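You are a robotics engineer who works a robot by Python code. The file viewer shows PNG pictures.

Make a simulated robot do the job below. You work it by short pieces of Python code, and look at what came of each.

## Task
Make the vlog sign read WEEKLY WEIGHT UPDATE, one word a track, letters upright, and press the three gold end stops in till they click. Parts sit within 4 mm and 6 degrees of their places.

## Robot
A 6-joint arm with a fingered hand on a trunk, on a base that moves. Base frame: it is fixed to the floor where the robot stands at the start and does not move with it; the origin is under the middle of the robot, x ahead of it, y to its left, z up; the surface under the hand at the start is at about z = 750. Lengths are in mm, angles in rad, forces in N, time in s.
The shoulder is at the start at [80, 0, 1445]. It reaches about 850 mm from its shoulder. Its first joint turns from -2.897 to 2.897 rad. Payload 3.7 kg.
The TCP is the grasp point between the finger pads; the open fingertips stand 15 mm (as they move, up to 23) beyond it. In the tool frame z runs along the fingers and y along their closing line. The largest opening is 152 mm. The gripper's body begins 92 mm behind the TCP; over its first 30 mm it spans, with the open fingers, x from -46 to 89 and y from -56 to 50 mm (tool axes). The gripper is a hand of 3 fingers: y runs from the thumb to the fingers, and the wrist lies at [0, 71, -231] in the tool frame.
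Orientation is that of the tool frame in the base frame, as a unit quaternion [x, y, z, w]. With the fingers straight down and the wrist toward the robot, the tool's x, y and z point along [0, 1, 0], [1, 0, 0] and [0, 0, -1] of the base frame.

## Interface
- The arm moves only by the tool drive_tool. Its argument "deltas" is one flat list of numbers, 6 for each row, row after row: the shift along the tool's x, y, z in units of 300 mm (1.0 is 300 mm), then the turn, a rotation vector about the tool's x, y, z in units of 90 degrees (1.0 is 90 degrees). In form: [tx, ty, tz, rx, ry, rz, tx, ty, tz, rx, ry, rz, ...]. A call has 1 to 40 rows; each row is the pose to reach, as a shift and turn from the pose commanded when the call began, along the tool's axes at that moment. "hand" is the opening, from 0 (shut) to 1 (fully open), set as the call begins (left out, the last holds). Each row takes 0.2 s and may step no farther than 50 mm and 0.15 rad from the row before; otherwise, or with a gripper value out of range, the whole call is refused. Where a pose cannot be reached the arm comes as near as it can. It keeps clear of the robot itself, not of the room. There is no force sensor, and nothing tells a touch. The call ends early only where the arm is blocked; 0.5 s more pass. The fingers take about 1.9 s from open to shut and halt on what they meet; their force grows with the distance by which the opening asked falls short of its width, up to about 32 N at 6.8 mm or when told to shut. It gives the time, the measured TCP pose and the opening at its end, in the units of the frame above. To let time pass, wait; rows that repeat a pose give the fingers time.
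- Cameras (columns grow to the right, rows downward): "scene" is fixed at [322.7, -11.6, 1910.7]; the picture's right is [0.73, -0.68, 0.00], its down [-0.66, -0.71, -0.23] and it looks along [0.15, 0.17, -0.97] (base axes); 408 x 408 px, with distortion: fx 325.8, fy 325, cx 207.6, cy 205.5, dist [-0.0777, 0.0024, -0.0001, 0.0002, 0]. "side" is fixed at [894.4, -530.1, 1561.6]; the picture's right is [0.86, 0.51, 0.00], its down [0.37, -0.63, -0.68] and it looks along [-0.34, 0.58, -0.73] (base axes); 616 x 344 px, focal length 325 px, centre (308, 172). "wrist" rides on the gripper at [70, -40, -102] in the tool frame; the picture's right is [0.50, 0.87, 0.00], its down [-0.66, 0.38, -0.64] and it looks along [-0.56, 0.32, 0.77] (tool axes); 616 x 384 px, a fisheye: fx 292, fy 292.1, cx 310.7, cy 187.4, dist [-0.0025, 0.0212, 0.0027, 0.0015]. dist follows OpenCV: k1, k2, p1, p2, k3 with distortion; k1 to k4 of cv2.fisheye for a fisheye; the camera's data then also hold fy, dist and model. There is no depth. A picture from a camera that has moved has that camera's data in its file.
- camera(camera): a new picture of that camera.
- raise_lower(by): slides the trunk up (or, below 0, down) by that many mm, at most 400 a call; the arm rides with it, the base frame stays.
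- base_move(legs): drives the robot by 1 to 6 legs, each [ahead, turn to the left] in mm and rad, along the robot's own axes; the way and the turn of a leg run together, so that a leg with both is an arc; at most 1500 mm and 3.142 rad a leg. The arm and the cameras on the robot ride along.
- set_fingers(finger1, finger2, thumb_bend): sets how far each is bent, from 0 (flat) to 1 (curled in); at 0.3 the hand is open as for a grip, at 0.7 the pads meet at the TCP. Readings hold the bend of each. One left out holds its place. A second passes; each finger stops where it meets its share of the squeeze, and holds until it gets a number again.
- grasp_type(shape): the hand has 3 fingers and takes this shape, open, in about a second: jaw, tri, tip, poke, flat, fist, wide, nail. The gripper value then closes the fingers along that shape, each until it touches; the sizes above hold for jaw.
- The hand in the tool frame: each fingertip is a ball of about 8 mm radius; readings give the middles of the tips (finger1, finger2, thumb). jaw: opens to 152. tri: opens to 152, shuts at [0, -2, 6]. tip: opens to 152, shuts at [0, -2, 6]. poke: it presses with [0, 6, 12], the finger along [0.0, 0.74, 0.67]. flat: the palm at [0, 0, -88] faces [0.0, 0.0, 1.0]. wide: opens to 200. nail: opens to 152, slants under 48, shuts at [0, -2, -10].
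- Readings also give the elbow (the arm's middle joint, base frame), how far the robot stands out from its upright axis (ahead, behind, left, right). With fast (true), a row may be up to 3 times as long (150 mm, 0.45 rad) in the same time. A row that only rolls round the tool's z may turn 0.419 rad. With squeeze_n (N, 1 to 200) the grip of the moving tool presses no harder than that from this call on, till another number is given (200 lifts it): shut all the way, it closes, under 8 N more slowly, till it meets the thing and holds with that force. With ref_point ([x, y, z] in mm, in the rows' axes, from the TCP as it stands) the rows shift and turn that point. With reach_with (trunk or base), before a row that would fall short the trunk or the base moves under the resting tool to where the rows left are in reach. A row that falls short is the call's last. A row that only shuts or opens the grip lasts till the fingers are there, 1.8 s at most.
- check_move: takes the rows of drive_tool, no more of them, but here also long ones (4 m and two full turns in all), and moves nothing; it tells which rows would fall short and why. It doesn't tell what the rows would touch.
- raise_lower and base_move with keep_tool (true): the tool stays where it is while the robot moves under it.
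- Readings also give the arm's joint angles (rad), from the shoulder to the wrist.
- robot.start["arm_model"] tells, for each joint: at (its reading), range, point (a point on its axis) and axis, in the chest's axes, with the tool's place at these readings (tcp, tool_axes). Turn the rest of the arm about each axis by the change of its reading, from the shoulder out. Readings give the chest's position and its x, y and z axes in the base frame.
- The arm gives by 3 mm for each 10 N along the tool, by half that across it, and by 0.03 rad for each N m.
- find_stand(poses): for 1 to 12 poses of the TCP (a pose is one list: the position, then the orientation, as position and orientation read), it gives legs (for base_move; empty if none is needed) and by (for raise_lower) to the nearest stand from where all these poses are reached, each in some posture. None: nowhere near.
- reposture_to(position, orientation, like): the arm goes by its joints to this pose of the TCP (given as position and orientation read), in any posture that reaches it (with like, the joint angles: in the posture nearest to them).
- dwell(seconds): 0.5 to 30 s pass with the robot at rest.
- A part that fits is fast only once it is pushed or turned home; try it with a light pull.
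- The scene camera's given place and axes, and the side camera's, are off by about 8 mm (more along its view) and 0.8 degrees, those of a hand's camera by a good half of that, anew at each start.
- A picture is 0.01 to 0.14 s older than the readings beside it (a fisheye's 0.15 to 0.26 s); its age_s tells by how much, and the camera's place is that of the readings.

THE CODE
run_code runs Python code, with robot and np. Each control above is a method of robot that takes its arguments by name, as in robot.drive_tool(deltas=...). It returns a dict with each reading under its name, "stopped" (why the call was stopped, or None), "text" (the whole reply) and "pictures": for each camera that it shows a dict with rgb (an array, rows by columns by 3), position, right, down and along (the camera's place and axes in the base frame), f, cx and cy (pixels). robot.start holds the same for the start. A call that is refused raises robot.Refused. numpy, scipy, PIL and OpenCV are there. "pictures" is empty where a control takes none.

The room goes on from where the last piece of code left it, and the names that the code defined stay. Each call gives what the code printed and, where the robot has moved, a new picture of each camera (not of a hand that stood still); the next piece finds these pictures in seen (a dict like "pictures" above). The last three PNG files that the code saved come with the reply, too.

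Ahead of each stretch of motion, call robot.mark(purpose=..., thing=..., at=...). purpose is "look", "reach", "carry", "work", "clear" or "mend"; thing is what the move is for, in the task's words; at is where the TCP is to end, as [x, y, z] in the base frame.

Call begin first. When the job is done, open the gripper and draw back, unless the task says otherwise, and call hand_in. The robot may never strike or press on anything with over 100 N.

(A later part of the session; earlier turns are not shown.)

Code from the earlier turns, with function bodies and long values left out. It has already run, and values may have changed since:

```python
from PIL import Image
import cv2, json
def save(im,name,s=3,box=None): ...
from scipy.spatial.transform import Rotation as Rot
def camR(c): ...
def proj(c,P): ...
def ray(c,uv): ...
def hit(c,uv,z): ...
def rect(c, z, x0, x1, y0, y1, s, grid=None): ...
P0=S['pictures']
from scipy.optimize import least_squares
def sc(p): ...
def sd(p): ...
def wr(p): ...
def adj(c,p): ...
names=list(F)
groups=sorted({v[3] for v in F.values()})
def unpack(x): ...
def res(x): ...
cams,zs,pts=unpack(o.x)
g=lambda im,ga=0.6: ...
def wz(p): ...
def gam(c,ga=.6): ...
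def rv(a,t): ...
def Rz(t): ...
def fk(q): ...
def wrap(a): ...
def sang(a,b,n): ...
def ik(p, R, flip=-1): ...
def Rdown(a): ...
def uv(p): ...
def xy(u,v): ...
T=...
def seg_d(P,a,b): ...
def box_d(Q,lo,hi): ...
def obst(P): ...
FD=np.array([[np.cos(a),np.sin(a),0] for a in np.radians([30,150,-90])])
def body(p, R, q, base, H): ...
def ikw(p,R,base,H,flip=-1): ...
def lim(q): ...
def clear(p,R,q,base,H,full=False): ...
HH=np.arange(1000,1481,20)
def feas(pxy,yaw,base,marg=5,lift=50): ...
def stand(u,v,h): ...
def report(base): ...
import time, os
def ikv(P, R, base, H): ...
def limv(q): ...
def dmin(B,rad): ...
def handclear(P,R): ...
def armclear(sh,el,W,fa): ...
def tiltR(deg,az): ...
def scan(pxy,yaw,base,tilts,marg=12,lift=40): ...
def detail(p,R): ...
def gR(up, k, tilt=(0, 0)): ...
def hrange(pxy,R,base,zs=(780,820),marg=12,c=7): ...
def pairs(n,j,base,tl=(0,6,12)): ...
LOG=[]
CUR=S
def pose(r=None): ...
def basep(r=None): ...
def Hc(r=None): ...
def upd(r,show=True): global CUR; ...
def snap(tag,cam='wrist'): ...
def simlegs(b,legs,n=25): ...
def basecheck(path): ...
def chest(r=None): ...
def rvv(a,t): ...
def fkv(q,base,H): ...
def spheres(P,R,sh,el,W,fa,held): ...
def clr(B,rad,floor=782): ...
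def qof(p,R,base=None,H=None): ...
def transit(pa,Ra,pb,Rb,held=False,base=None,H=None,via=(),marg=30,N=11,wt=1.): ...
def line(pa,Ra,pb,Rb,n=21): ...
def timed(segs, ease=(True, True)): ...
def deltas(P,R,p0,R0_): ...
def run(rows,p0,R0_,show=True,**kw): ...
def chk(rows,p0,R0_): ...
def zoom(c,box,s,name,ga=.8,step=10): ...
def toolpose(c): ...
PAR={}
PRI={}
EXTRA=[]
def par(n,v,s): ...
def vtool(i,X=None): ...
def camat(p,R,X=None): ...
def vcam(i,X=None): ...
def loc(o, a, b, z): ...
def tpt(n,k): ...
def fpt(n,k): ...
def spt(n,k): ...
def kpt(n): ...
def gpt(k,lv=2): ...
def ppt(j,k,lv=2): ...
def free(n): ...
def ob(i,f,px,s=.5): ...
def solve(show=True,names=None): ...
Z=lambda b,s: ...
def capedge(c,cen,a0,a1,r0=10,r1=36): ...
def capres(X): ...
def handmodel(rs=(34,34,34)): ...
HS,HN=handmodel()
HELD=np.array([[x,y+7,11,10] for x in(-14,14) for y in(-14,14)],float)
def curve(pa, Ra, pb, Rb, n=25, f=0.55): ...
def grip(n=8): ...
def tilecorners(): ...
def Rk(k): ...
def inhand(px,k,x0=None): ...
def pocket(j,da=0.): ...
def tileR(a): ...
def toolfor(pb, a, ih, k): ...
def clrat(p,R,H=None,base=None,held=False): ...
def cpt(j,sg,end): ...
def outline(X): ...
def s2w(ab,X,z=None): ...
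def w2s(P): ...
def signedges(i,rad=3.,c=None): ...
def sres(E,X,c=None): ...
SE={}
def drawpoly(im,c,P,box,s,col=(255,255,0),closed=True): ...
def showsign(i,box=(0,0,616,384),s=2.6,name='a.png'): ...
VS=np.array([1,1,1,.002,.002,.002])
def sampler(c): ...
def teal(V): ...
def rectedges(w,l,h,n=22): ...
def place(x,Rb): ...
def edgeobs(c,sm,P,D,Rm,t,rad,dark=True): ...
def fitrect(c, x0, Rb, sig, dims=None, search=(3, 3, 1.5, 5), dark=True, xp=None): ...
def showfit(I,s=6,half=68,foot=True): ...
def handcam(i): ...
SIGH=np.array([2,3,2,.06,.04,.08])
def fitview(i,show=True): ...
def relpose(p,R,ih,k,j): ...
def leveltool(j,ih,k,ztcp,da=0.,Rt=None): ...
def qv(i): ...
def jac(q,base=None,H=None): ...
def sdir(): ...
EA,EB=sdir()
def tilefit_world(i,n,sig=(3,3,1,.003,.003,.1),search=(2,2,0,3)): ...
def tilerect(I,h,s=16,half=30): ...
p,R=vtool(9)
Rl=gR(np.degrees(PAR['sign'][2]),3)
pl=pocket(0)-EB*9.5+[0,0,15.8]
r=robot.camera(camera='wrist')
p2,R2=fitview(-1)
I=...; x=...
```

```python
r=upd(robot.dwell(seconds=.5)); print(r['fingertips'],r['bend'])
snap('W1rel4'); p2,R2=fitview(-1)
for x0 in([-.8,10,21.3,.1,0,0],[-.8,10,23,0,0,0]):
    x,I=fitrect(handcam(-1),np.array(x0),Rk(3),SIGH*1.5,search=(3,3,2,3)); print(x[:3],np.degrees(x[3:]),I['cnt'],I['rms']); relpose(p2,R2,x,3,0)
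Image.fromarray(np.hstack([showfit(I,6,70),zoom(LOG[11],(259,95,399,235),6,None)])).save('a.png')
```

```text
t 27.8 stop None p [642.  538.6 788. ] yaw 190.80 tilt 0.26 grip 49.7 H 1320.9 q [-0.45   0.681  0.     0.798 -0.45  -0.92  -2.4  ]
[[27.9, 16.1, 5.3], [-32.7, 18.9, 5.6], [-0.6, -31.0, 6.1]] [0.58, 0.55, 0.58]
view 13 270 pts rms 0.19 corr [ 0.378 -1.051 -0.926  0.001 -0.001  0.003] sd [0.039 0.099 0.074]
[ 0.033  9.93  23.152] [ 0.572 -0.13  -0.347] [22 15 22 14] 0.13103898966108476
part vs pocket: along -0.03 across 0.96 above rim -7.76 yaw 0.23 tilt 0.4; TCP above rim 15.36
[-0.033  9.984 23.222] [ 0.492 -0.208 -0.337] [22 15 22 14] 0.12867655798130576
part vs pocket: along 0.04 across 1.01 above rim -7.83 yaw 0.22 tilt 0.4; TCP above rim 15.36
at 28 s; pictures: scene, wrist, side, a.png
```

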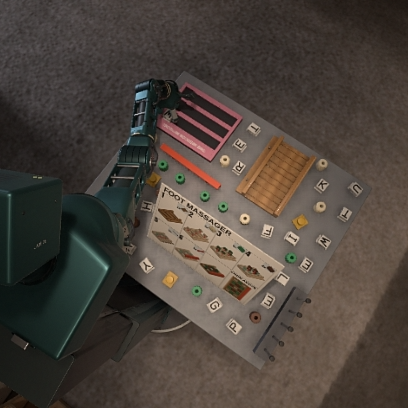

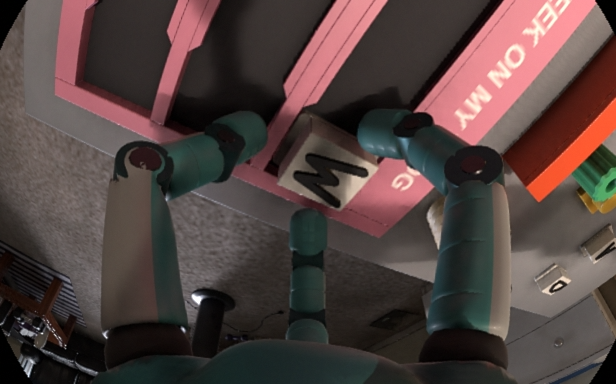

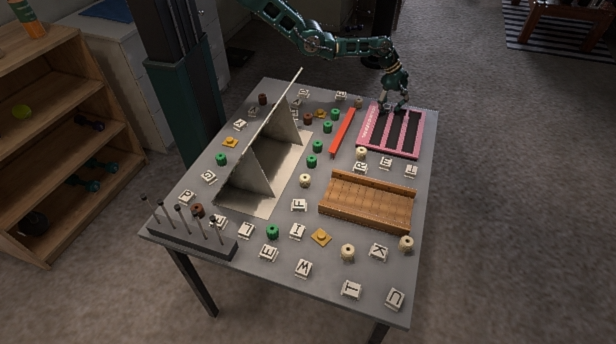

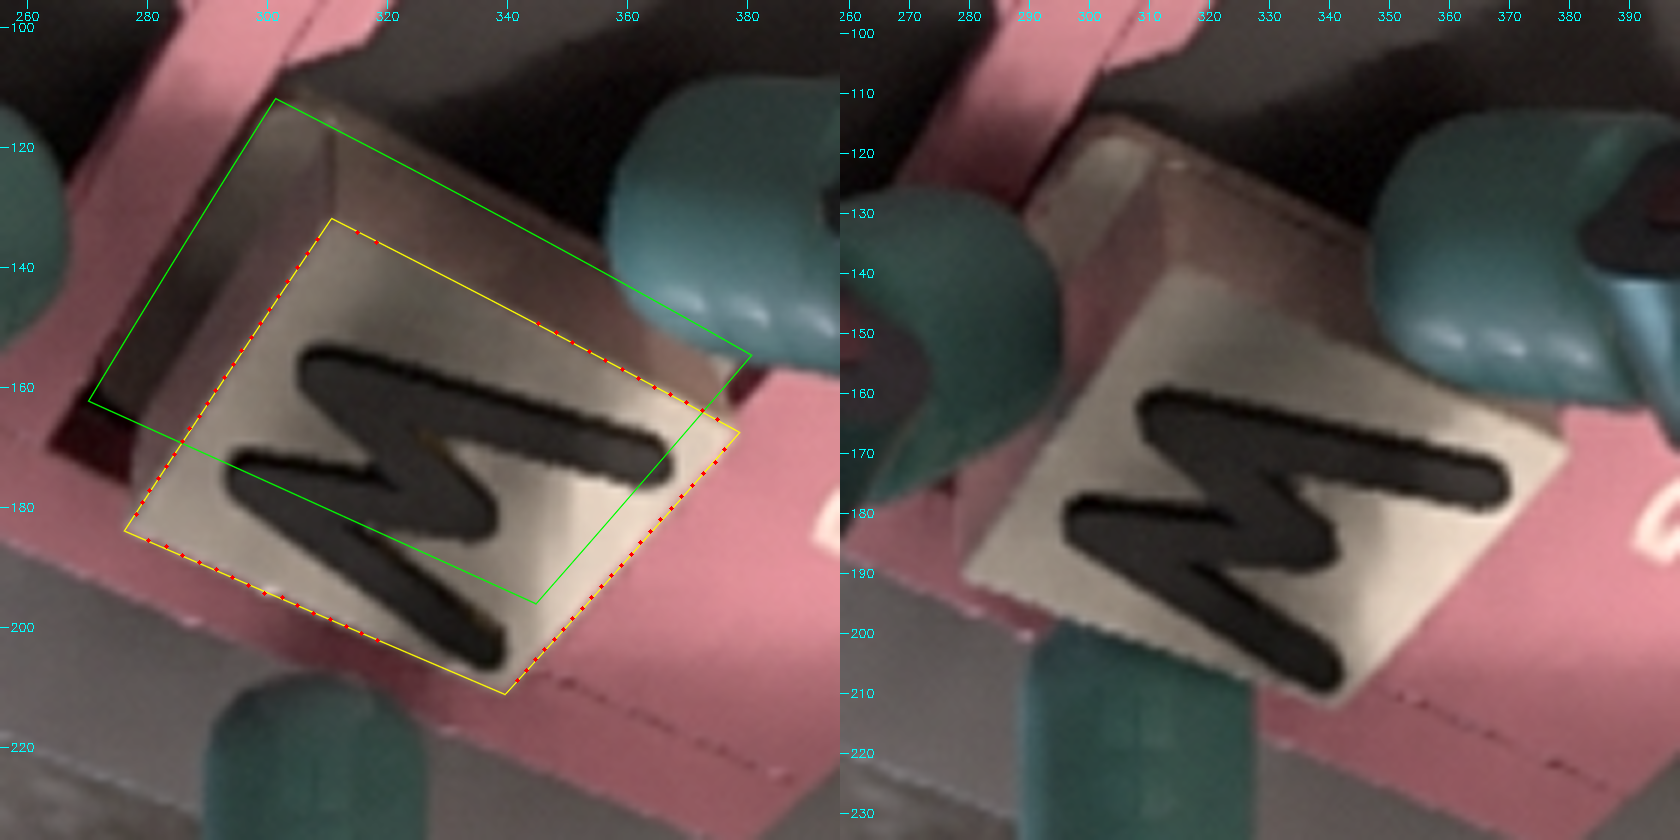

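```python
def fixedcam(name,rgb=None):
    c=dict(cams[0 if name=='scene' else 1]); c['rgb']=seen[name]['rgb'] if rgb is None else rgb; return c
def overlay(name,box,s,q=None):
    c=fixedcam(name); im=zoom(c,box,s,None,.55,20); q=np.array([CUR['joint angles']]) if q is None else q[None]
    B,rad=spheres(*fkv(q,chest(),Hc()),False)
    for b,r_ in zip(B[0],rad):
        if r_<14: continue
        u=proj(c,b); rr=r_/((b-c['position'])@c['along'])*c['f']; cv2.circle(im,(int((u[0]-box[0]+.5)*s),int((u[1]-box[1]+.5)*s)),int(rr*s),(255,255,0),1)
    return im
Image.fromarray(overlay('side',(230,0,440,130),7)).save('a.png'); Image.fromarray(overlay('scene',(80,60,220,250),7)).save('b.png')
p,R=vtool(-1+len(LOG))
for ya in(0,-10,-20,-30):
    print(ya,clrat(p-EA*52,Rz(np.radians(ya))@R))
```

```text
0 ('hand 75 arm -1', array([-0.359,  0.56 ,  0.   ,  1.023, -0.362, -0.976, -2.556]))
-10 ('hand 76 arm 7', array([-0.381,  0.587,  0.   ,  0.973, -0.481, -1.036, -2.333]))
-20 ('hand 69 arm 17', array([-0.399,  0.625,  0.   ,  0.903, -0.576, -1.106, -2.125]))
-30 ('hand 64 arm 31', array([-0.413,  0.674,  0.   ,  0.809, -0.646, -1.178, -1.928]))
at 28 s; pictures: a.png, b.png
```

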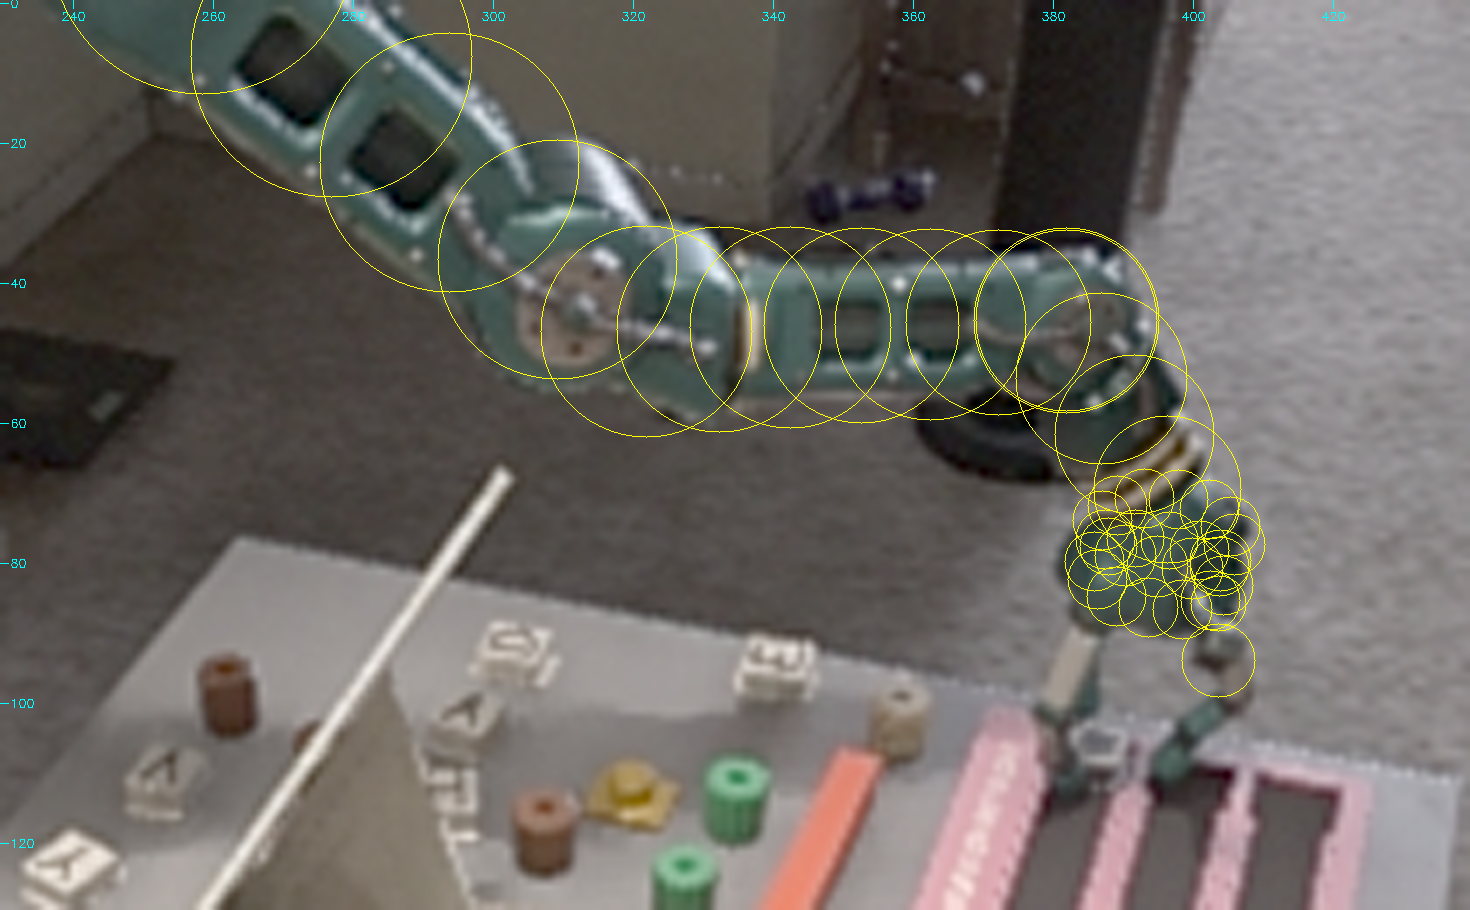

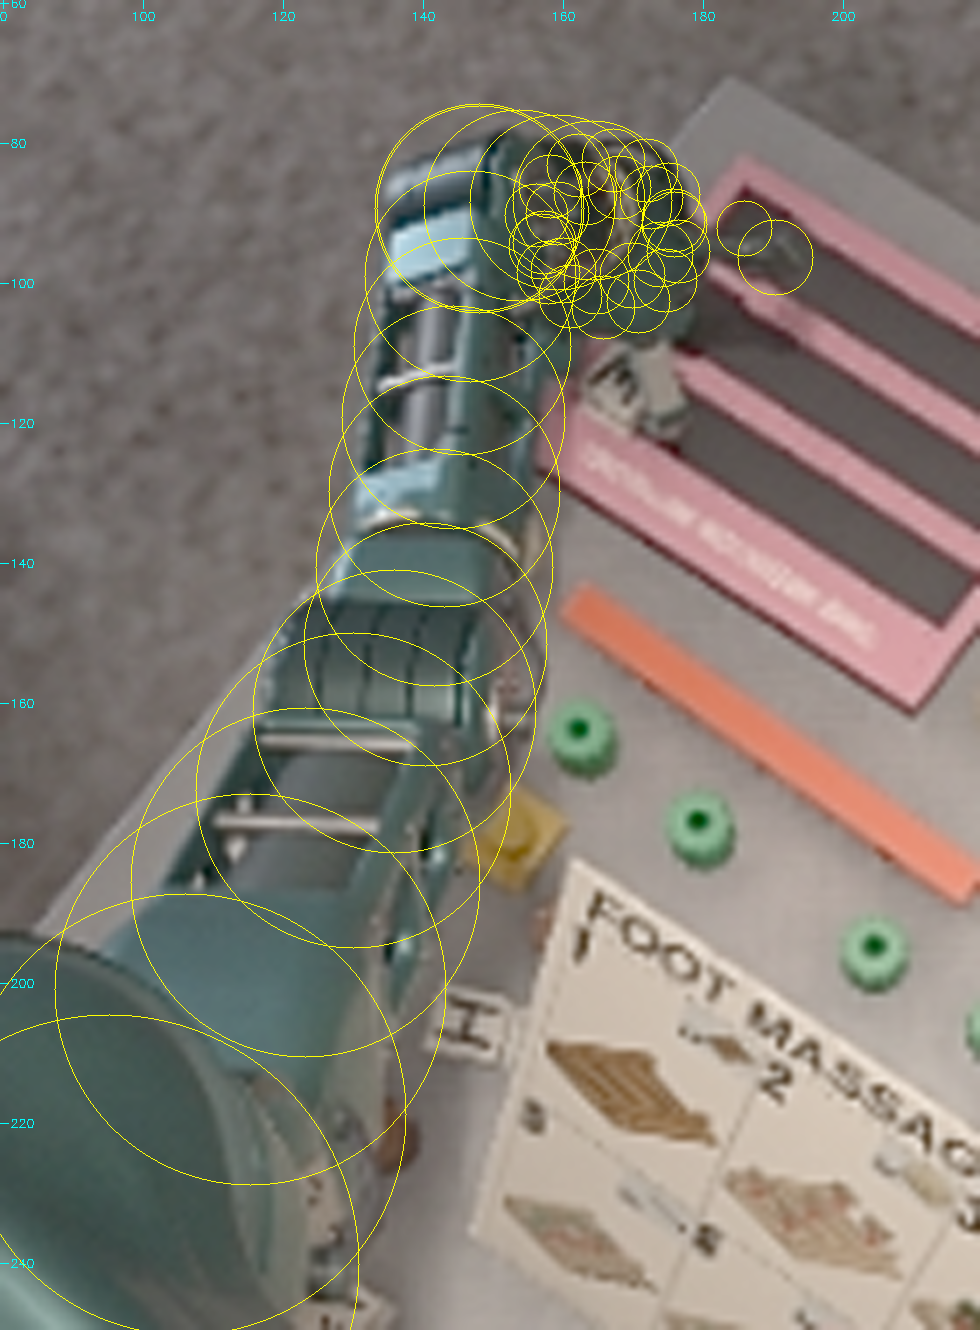

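```python
p,R=vtool(13); Ps=[];Rs=[]
for s in np.linspace(0,1,31):
    ph_=np.radians(30)*min(1,s/.75); a=27.7-52.7*s; b=1+6*(1-min(1,s/.75))
    Ps.append(pocket(0)+EA*(a-32*np.sin(np.pi/3+ph_))+EB*(b-32*np.cos(np.pi/3+ph_))+[0,0,15.6]); Rs.append(Rz(-ph_)@Rl)
Ps=np.array(Ps); Ps+=np.linspace(1,0,31)[:,None]*(p-Ps[0]); Rs=np.array(Rs); Rs[0]=R
print([clrat(Ps[i],Rs[i])[0] for i in(0,10,20,30)])
rows=timed([(Ps,Rs,10)]); rows=(np.vstack([rows[0],rows[0][-1:]]),np.concatenate([rows[1],rows[1][-1:]])); print(len(rows[0]))
r=run(rows,p,R); print(r['fingertips']); snap('W1slid'); p2,R2=fitview(-1); print('err',p2-Ps[-1],np.degrees(Rot.from_matrix(R2@Rs[-1].T).as_rotvec()))
def tilein(j,a,i=-1,srch=8):
    x,I=fitrect(vcam(i),np.r_[pocket(j,a)-[0,0,7.8],0,0,0],tileR(PAR['sign'][2]),np.array([6,1.5,1,.03,.03,.04]),search=(srch*.25+1,srch,0,2.5))
    print('tile in track: along %.1f across %.1f z %.1f rot'%(*(w2s(x[:3])-w2s(pocket(j))),x[2]-pocket(j)[2]),np.degrees(x[3:]),I['cnt'],'rms %.2f'%I['rms']); return x,I
x,I=tilein(0,-47); Image.fromarray(showfit(I,6,100)).save('a.png')
```

```text
['hand 80 arm 38', 'hand 69 arm 32', 'hand 57 arm 29', 'hand 55 arm 18']
9
t 29.7 stop None p [643.9 481.  788.6] yaw 161.04 tilt 0.16 grip 47.1 H 1320.9 q [-0.417  0.616  0.     0.918 -0.639 -1.218 -1.958]
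[[27.3, 15.8, 5.9], [-27.6, 16.2, 5.8], [-0.6, -31.0, 6.1]]
view 14 370 pts rms 0.23 corr [-0.301  1.372 -1.143 -0.001 -0.001  0.003] sd [0.047 0.17  0.065]
err [-0.629  2.755 -0.153] [ 0.068 -0.127  0.19 ]
tile in track: along -46.9 across 0.2 z -8.3 rot [1.664 0.184 1.811] [22  9 22 22] rms 0.27
at 30 s; pictures: scene, wrist, side, a.png
```

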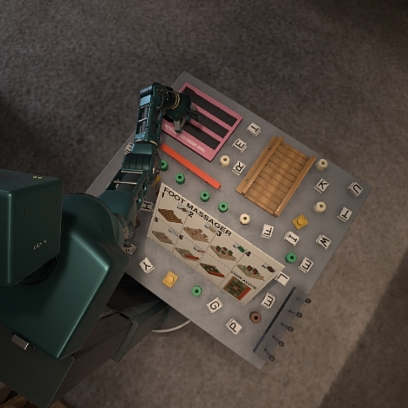

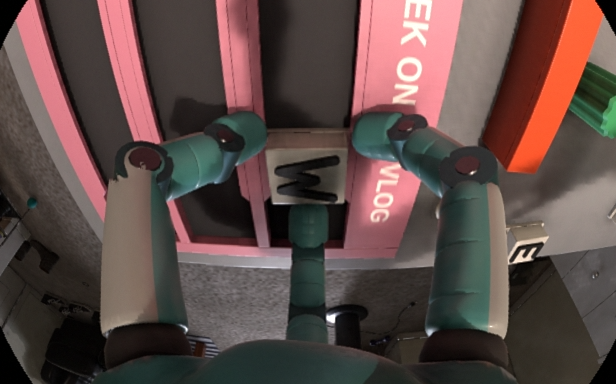

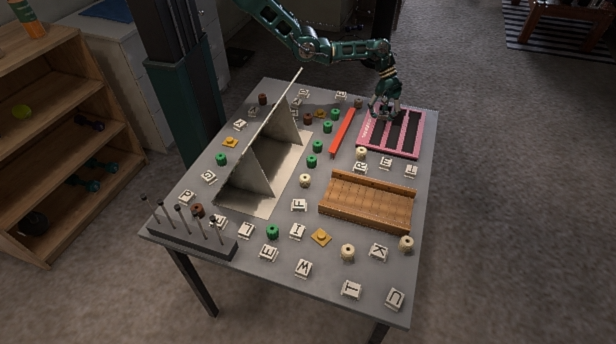

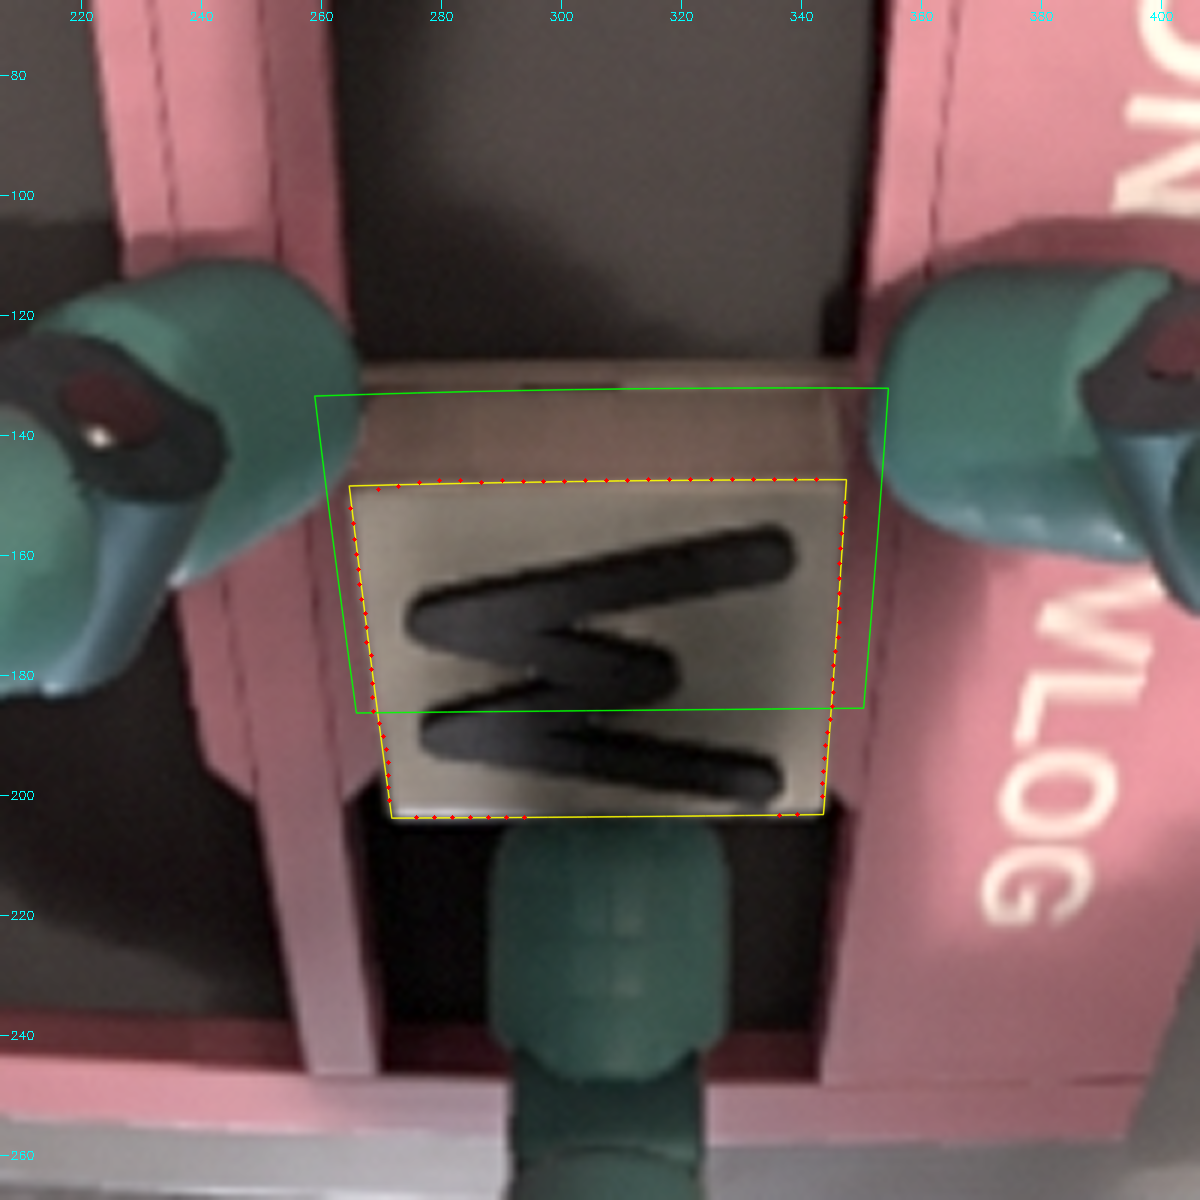

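```python
def spheres(P,R,sh,el,W,fa,held):
    Hh=np.vstack([HS,HELD]) if held else HS
    up=el-sh; up=up/np.linalg.norm(up,axis=1)[:,None]; un=-(fa-up*(fa*up).sum(1)[:,None]); un/=np.linalg.norm(un,axis=1)[:,None]+1e-9
    t=np.linspace(0,1,6)[None,:,None]; t2=np.linspace(0,1,7)[None,:,None]; j4=W-fa*215
    B=np.concatenate([P[:,None]+np.einsum('nij,kj->nki',R,Hh[:,:3]),sh[:,None]+(el-sh)[:,None]*t+un[:,None]*np.array([0,5,10,14,16,4])[None,:,None],j4[:,None]+(W-j4)[:,None]*t2],1)
    return B,np.r_[Hh[:,3],[68,66,63,60,58,57],[48,45,41,40,40,40,43]]
HELD=np.array([[x,y,11,10] for x in(-19,19) for y in(-19,19)],float)
# grasp g=0..11: tool y = up + 30 g. odd finger m (0 f1, 1 f2, 2 thumb) lies on face k (0 right, 1 top, 2 left, 3 bottom)
DEL=[60,-60,180]; GK={}
for m in range(3):
    for k in range(4): GK[int(round((-90+90*k-DEL[m])/30))%12]=(m,k)
print(sorted(GK.items()))
def gRg(up,gi): return Rdown(np.radians(up+30*gi))
def goff(gi,R,c=None):
    m,k=GK[gi]; c=(7 if k%2==0 else 6) if c is None else c; return R@FD[m]*c
def Rg_(gi): return gRg(90,gi).T
def hok(P,R,base,marg):
    n=len(HH); ok=np.ones(n,bool); q6=None
    for p in P:
        q,o,sh,el,W,fa=ikv(np.tile(p,(n,1)),np.tile(R,(n,1,1)),base,HH.astype(float)); ok&=o&(limv(q)>.05)&(q[:,3]>.5)
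        if not ok.any(): return ok,None
        B,rad=spheres(np.tile(p,(n,1)),np.tile(R,(n,1,1)),sh,el,W,fa,False); ok&=clr(B[:,-13:],rad[-13:],0).min(1)>marg
        Rb=Rz(base[2]); e=(el-np.r_[base[:2],0])@Rb; ok&=(e[:,0]>15)|(np.abs(e[:,1])>200)
    return ok,q[:,6]
def pickok(n,gi,base,marg=12):
    t=T[n]; R=gRg(t[2],gi); p=np.r_[t[:2],771]+goff(gi,R); return hok([p,p+[0,0,35]],R,base,marg)
def placeok(j,gi,base,marg=12):
    R=gRg(np.degrees(PAR['sign'][2]),gi); p=pocket(j)+goff(gi,R,10)+[0,0,15]; return hok([p,p+[0,0,30],p-EA*62],R,base,marg)
def handc(n,gi,c=None,full=False,tilt=np.eye(3),ro=None):
    m,k=GK[gi]; rs=[35.5 if k%2==0 else 33]*3
    if ro: rs[m]=ro
    Hs,Hn=handmodel(rs); t=T[n]; R=gRg(t[2],gi); p=np.r_[t[:2],771]+goff(gi,R,c); R=tilt@R
    D=obst(Hs[:,:3]@R.T+p); D={k:v-Hs[:,3] for k,v in D.items()}
    if full: return ' '.join('%s:%.0f(%s)'%(k,v.min(),Hn[v.argmin()]) for k,v in D.items() if v.min()<14)
    return min(v.min() for v in D.values())
print('     '+''.join('%5d'%gi for gi in range(12))); print('  k  '+''.join('%5d'%GK[gi][1] for gi in range(12)))
del T['W1']
for n in T: print('%4s '%n+''.join('%5.0f'%handc(n,gi) for gi in range(12)))
ST={'now':chest(),'F360':stand(30,360,0),'L360':stand(360,838,-90),'L410':stand(410,838,-90),'B360':stand(738,360,180),'B435':stand(738,435,180),'B510':stand(738,510,180),'R385':stand(385,30,90)}
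hx='0123456789ab'
print('      '+''.join('%-14s'%s for s in ST))
for j in range(3): print('  p%d  '%j+''.join('%-14s'%''.join(hx[gi] if placeok(j,gi,b)[0].any() else '.' for gi in range(12)) for b in ST.values()))
for n in T: print('%4s  '%n+''.join('%-14s'%''.join(hx[gi] if pickok(n,gi,b)[0].any() else '.' for gi in range(12)) for b in ST.values()))
```

```text
[(0, (2, 3)), (1, (0, 2)), (2, (1, 1)), (3, (2, 0)), (4, (0, 3)), (5, (1, 2)), (6, (2, 1)), (7, (0, 0)), (8, (1, 3)), (9, (2, 2)), (10, (0, 1)), (11, (1, 0))]
         0    1    2    3    4    5    6    7    8    9   10   11
  k      3    2    1    0    3    2    1    0    3    2    1    0
   A    29   49   35   21   29   49   35   21   29   49   35   21
   D    77   76  101   94   77   76  101   94   77   76   87   94
   H     4  -18    3   13    4    4  -20  -27    0    4    3   13
  E1    25   43   35   19   25   43   35   19   25   43   35   19
  E2   -19  -12   -5  -10   -9  -12   -5  -24   -9  -12  -19  -19
  E3    -7   19    8  -10   -7   19    8  -10   -7   15    8  -10
  E4    23    7   23   37   23    7   23   37   23    7   23   37
  T1    56   30   17   27   56   30   17   27   56   30   17   27
  T2    22   43   44   21   22   43   44   21   22   43   44   21
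   K    13    3   11   11   13    3   11   11   13    3   11   11
   U    65   73   79   73   65   73   79   73   65   73   79   73
  W2    69   58   46   51   69   58   46   51   69   58   46   51
   I    27    8    3   18   27    8    3   18   27    8    3   18
   L    19    1   -9    6  -11    1  -37  -35  -21    1   -9    6
   G    25    5    7   15   25    5    7   15   25    5    7   15
   P    27   30    6    6   27   30    6    6   27   30    6    6
   Y    40   53   46   31   40   49   42   31   40   53   46   31
  S1    21    1  -10    1   21    1  -10    1   -3    1  -10    1
  S2    27   32   24   20   27   32   24   20   27   32   24   20
  S3    25    6   10   24   25    6   10   24   25    6   10   24
      now           F360          L360          L410          B360          B435          B510          R385          
  p0  ............  ............  01234...89ab  01234...89ab  01234567....  012345678..b  0123456789ab  ............  
  p1  ............  ............  012345..89ab  01234...89ab  012.4567....  012.45678..b  012345678.ab  ............  
  p2  ............  ............  .12345.789ab  012345..89ab  012.456....b  012.4567..ab  012345678.ab  ............  
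   A  0123456789a.  .123456789a.  012..567..ab  012..56789ab  .........9ab  .........9ab  0......789ab  ............  
   D  01.34567.9ab  0123456....b  .123456789a.  .123456789a.  ...3456.....  ..2345678...  ..234.678...  ............  
   H  012........b  012345...9ab  012..5.....b  012......9ab  .........9ab  .........9ab  .........9ab  ............  
  E1  012345....ab  01.........b  012345678..b  0123456....b  .123.567....  .123.5678...  .12345678...  ............  
  E2  01.......9ab  012345...9ab  ............  ............  ....45......  .....5......  ............  ..2345......  
  E3  ............  0123........  ............  ............  0...456789ab  ....4567.9ab  .....567.9ab  012..5678..b  
  E4  .12..5......  ..23456.....  0123456...ab  0123456..9ab  ..234..789ab  0.2....789ab  .......789ab  .1234.6789..  
  T1  ............  ..........a.  0...4567.9ab  0...456789ab  01234..789ab  ...34.6789.b  012..5678.ab  012....789a.  
  T2  ............  ............  ............  ............  0123456789ab  01...5678.ab  0....5678.ab  01234..789ab  
   K  ............  .....5......  .....5......  ...3.5......  012345678..b  0123456789ab  012345678..b  0123456789ab  
   U  ............  ............  ............  ............  0123456789ab  ..23456789ab  ...3456789a.  012.45678.ab  
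  W2  ............  ......6.....  ............  ............  01234.6789..  .123456789..  ..23456789..  01.3456789ab  
   I  ............  0.........ab  012.......ab  .12.......ab  01234.6789ab  0123...789a.  0123...789a.  ....4.6789a.  
   L  .........9ab  01.......9ab  ............  ............  .1234.......  .1234.......  ..234.......  0123.......b  
   G  0123456789ab  01.345678..b  ....45......  ............  ............  ............  ............  ..234..789ab  
   P  012345..89ab  .1234..789ab  ............  ............  ............  ............  ............  012.45678.ab  
   Y  012..5678...  0..3456.89ab  0123...789ab  012....789ab  ............  ............  ............  .....567.9..  
  S1  0123456.....  ....4567....  ...345......  ..23456.....  012.......ab  0123......ab  0123......a.  0.........ab  
  S2  0..34567..ab  0123.56...a.  012345....ab  .12345....a.  ............  ............  ............  012....789ab  
  S3  ............  ..2.45678...  ..23.56.....  .123.56.....  01234567.9ab  012345678.ab  012.4567...b  0..3....89ab
at 30 s; pictures: none, as the robot has not moved
```

```python
PAR['zt']=np.array([751.0]); 
for i in(7,8,13,14): SE[i]=signedges(i,2)
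SEU=[2,5,6,7,13,14]
EXTRA[:]=[capres,lambda X:np.concatenate([sres(SE[i],X)/.8 for i in SEU])]
for k in PAR:
    if k[0]=='v' and k[1:].isdigit(): PRI[k]=(np.zeros(6),VS.copy())
solve(['mount','zt','tile','sign','sdim','trk','cham','v6','v14']); EA,EB=sdir()
known={'sFL':gpt('BR')(PAR),'sFR':gpt('BL')(PAR),'sNR':gpt('TL')(PAR),'sNL':gpt('TR')(PAR),'c1':PAR['c1'],'g1':PAR['g1'],'b4':PAR['b4']}
def res2(x):
    cams_,zs_,pts_=unpack(x); r=list(res(x))
    for n,P in known.items(): r+=list((pts_[n]-P)/.8)
    return np.array(r)
o2=least_squares(res2,np.r_[np.zeros(18),[zs[g_] for g_ in groups],np.concatenate([pts[n][:2] for n in names])],loss='soft_l1',x_scale='jac')
old=pts; cams,zs,pts=unpack(o2.x); print(zs,np.sqrt(np.mean(o2.fun**2)))
for n in('tNR','tFR','cardL','cardR','rod1','rod3','rod5','b1','g5','U','K','G'): print(n,pts[n],pts[n]-old[n],uv(pts[n]))
cs=fixedcam('side',P0['side']['rgb']); cc=fixedcam('scene',P0['scene']['rgb'])
zoom(cs,(135,185,285,275),11,'a.png',.6); zoom(cc,(230,255,320,375),12,'b.png',.6)
```

```text
rms 0.7943380873492483
  outlier 5 [520.833 114.833] [1.719 0.409]
  outlier 6 [208.389  36.833] [-1.265  0.73 ]
mount [ 1.198  0.168 -4.754  0.004 -0.005 -0.012] +- [0.58  0.32  0.64  0.001 0.001 0.001]
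zt [751.003] +- [0.788]
tile [33.859 37.814 18.662 48.     3.766] +- [0.111 0.115 0.295 0.1   0.304]
sign [564.674 556.11    3.333] +- [0.51  0.528 0.002]
sdim [271.108 220.066  13.236  21.003] +- [0.715 0.745 0.898 0.531]
trk [ 11.771  39.06   49.903  58.063  42.062  40.926 258.669] +- [0.075 0.148 0.178 0.198 0.188 0.145 0.706]
cham [5.096] +- [0.167]
v6 [ 1.416  0.251 -0.003  0.002 -0.     0.001] +- [0.494 0.467 0.419 0.001 0.001 0.001]
v14 [-0.285  1.323 -1.003 -0.001 -0.     0.002] +- [0.461 0.539 0.421 0.001 0.001 0.001]
{'b': np.float64(788.8336070649509), 'c': np.float64(788.954752269242), 'g': np.float64(789.353536917801), 'k': np.float64(1016.5914387374964), 'l': np.float64(770.821569249929), 'r': np.float64(909.7104335564349), 's': np.float64(771.6872666077198), 't': np.float64(751.5881740334383)} 0.8692960369824315
tNR [ 227.352 -352.578  751.588] [ 4.597 -1.411  1.694] [ 4.25  -2.252]
tFR [ 984.243 -206.254  751.588] [6.947 1.161 1.694] [775.154  -1.019]
cardL [ 406.302  274.038 1016.591] [2.596 1.018 2.792] [297.954 579.478]
cardR [ 485.919 -134.905 1016.591] [ 3.964 -0.679  2.792] [299.168 162.859]
rod1 [ 481.251 -268.765  909.71 ] [ 4.389 -0.849  1.653] [269.386  32.27 ]
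rod3 [ 383.873 -288.37   909.71 ] [ 4.156 -1.199  1.653] [170.058  31.346]
rod5 [ 285.842 -307.75   909.71 ] [ 3.962 -1.515  1.653] [70.132 30.765]
b1 [ 336.847 -214.156  788.834] [ 3.999 -0.716  0.682] [137.843 113.085]
g5 [ 567.391 -161.918  789.354] [4.782 0.147 1.369] [374.099 120.992]
U [ 931.215 -163.136  770.822] [6.611 1.358 1.205] [731.189  51.31 ]
K [848.795 -63.474 770.822] [5.96  1.666 1.205] [669.003 164.705]
G [265.773 -91.06  770.822] [ 3.526 -0.313  1.205] [ 91.211 247.359]
at 30 s; pictures: a.png, b.png
```

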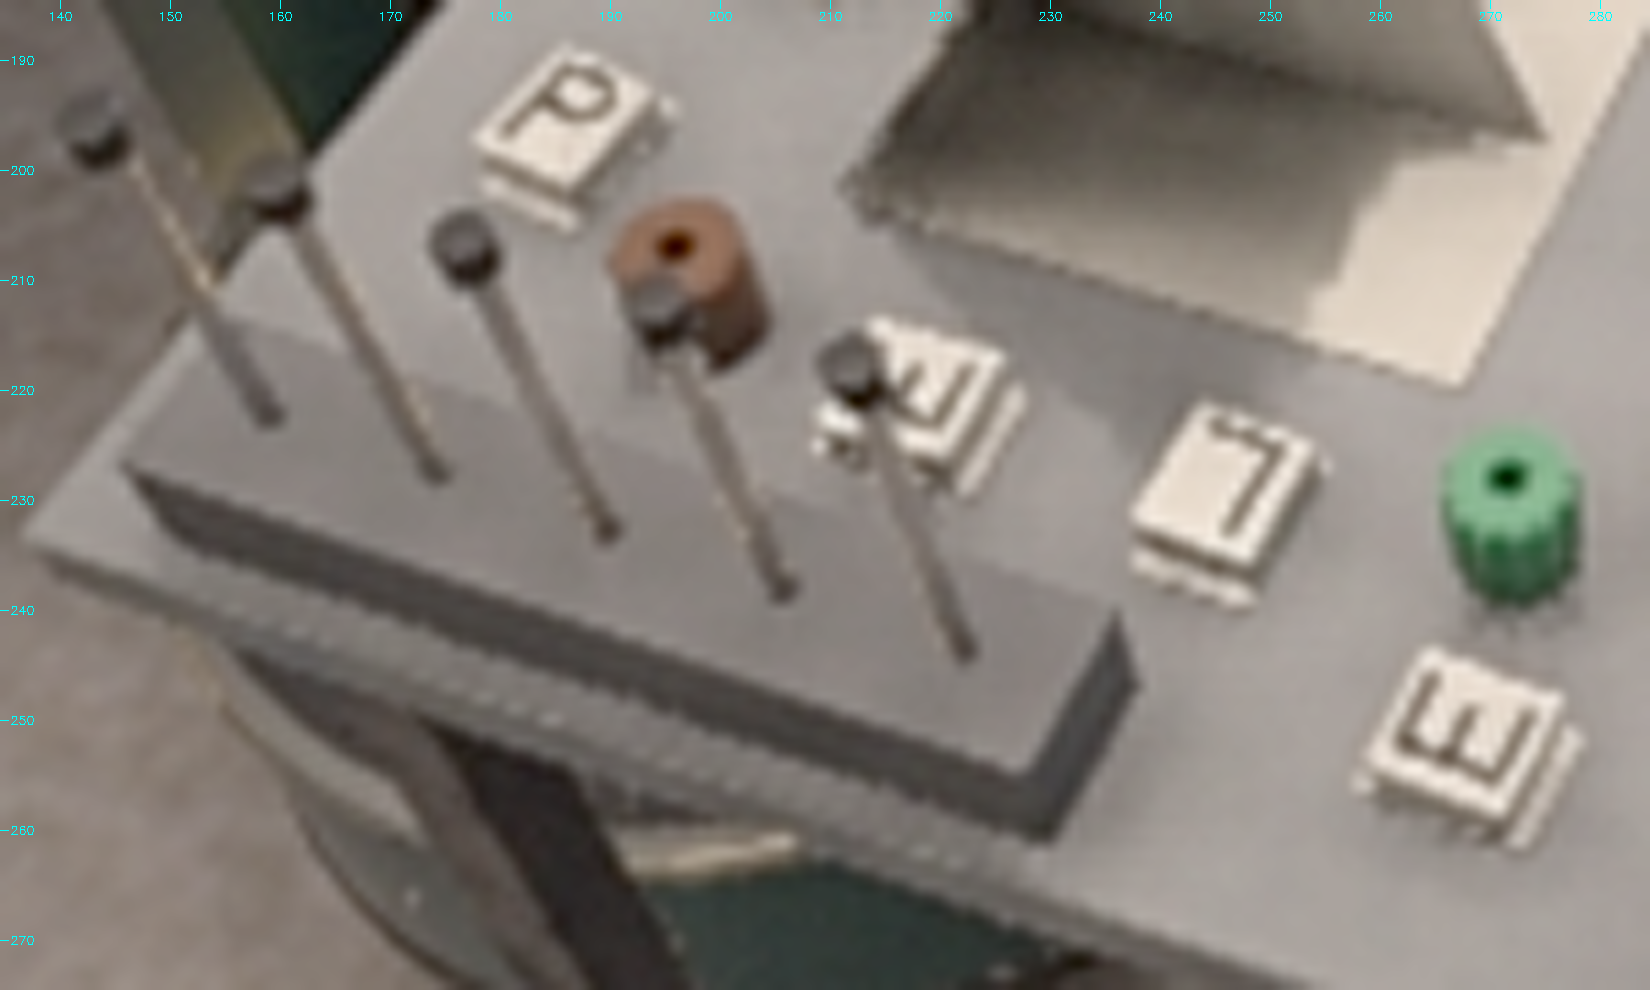

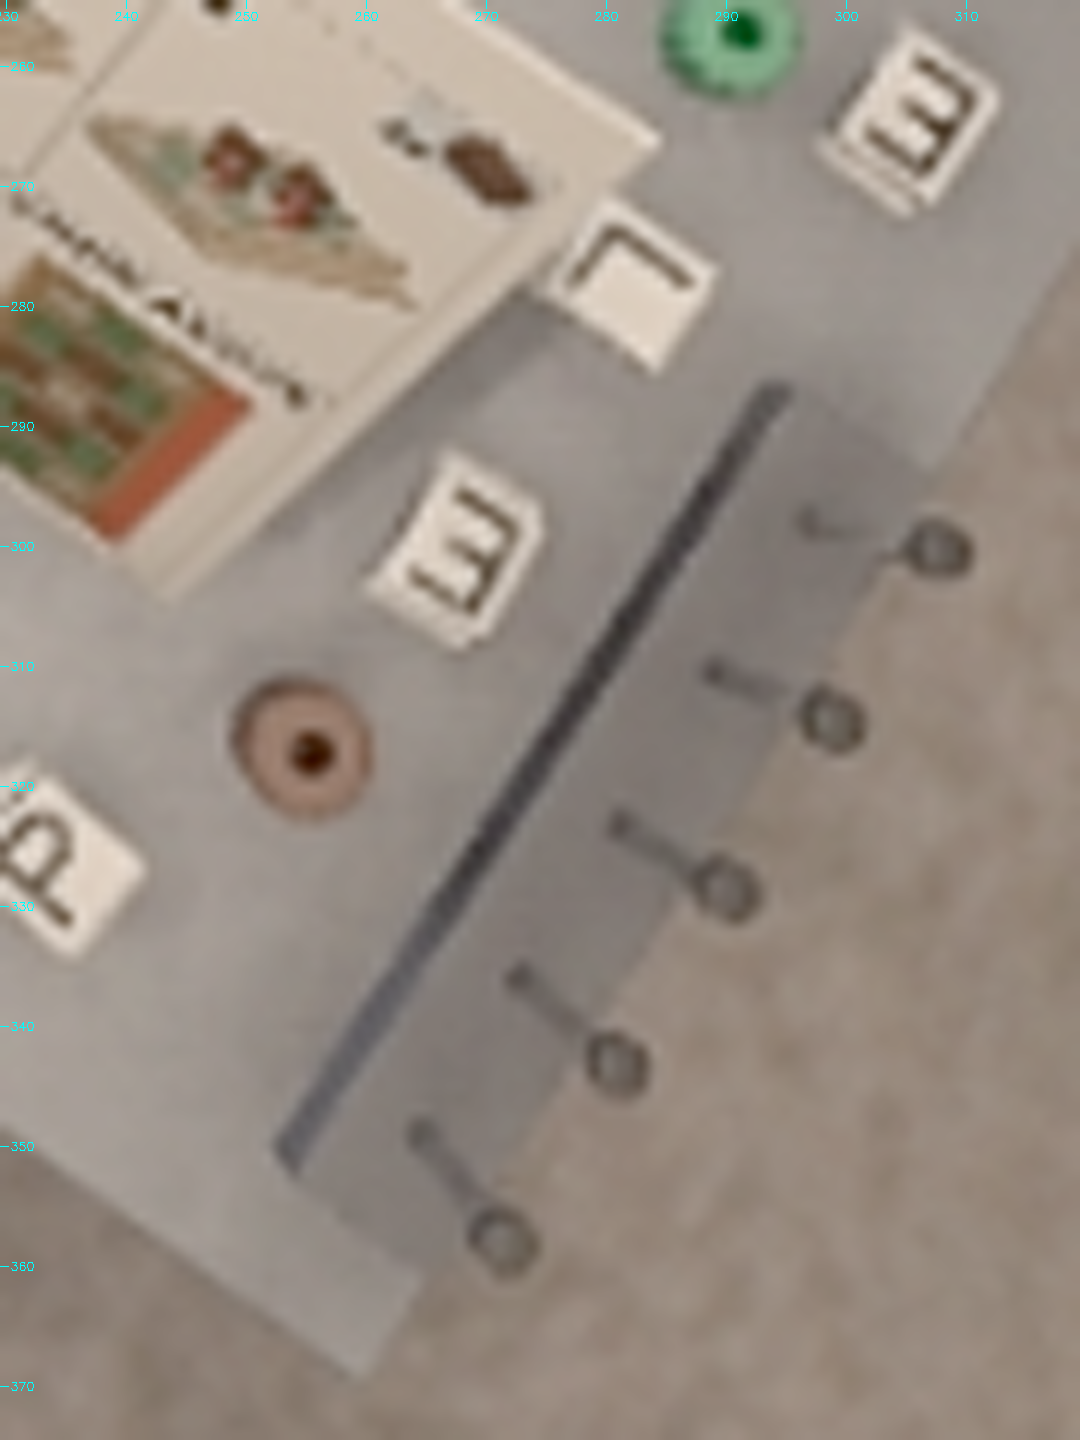

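```python
def tri(obs):
    A=np.zeros((3,3)); b=np.zeros(3)
    for c,q in obs:
        d=ray(c,q)[0]; M=np.eye(3)-np.outer(d,d); A+=M; b+=M@c['position']
    return np.linalg.solve(A,b)
za=Z((135,185),11); zb=Z((230,255),12)
for nm,a,b in[('blocktop',(1117,608),(793,388)),('blockbot',(1140,686),(768,380)),('rod1 foot',(965,650),(808,522)),('rod3 foot',(607,530),(620,826)),('rod5 foot',(272,412),(422,1134)),('blocknear',(212,305),(298,1177))]:
    P=tri([(cs,za(*a)),(cc,zb(*b))]); print(nm,uv(P),P[2])
print('card base',[uv(hit(cs,za(*q),753)) for q in[(862,218),(1465,390),(1548,140)]],uv(hit(cc,zb(165,605),752)))
zt_=770.
cor={'E2':[(445,452),(540,510),(478,632),(385,580)],'L':[(612,198),(720,270),(657,372),(552,300)],'E3':[(912,28),(1002,95),(928,195),(835,130)]}
for n,q in cor.items(): P=hit(cc,[zb(*x) for x in q],zt_); print(n,P.mean(0),uv(P.mean(0)),np.linalg.norm(P-np.roll(P,-1,0),axis=1),np.degrees(np.arctan2(*(P-np.roll(P,-1,0))[:,[1,0]].T)))
Image.fromarray(rect(cc,770,150,1000,-330,330,2,50)).save('a.png')
Image.fromarray(rect(cs,770,450,1000,-300,330,2.5,50)).save('b.png')
```

```text
blocktop [298.006  55.495] 788.2308255172176
blockbot [299.546  54.34 ] 753.1515386483205
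rod1 foot [269.037  32.409] 789.1828236709279
rod3 foot [169.538  31.708] 791.2863768024705
rod5 foot [70.595 32.353] 793.0720703924544
blocknear [41.11  53.652] 798.2432300055863
card base [array([157.196, 158.882]), array([339.886, 162.654]), array([327.383, 248.146])] [147.094 163.934]
E2 [ 408.635 -207.411  770.   ] [209.618 106.196] [31.312 38.611 29.847 39.918] [ 104.293   16.713  -73.366 -161.224]
L [ 496.575 -192.074  770.   ] [298.873 104.706] [36.903 34.731 35.999 34.349] [ 101.634   11.709  -78.996 -166.779]
E3 [ 591.896 -216.434  770.   ] [387.904  62.837] [32.159 37.015 32.374 38.113] [  98.186    6.51   -79.88  -173.737]
at 30 s; pictures: a.png, b.png
```

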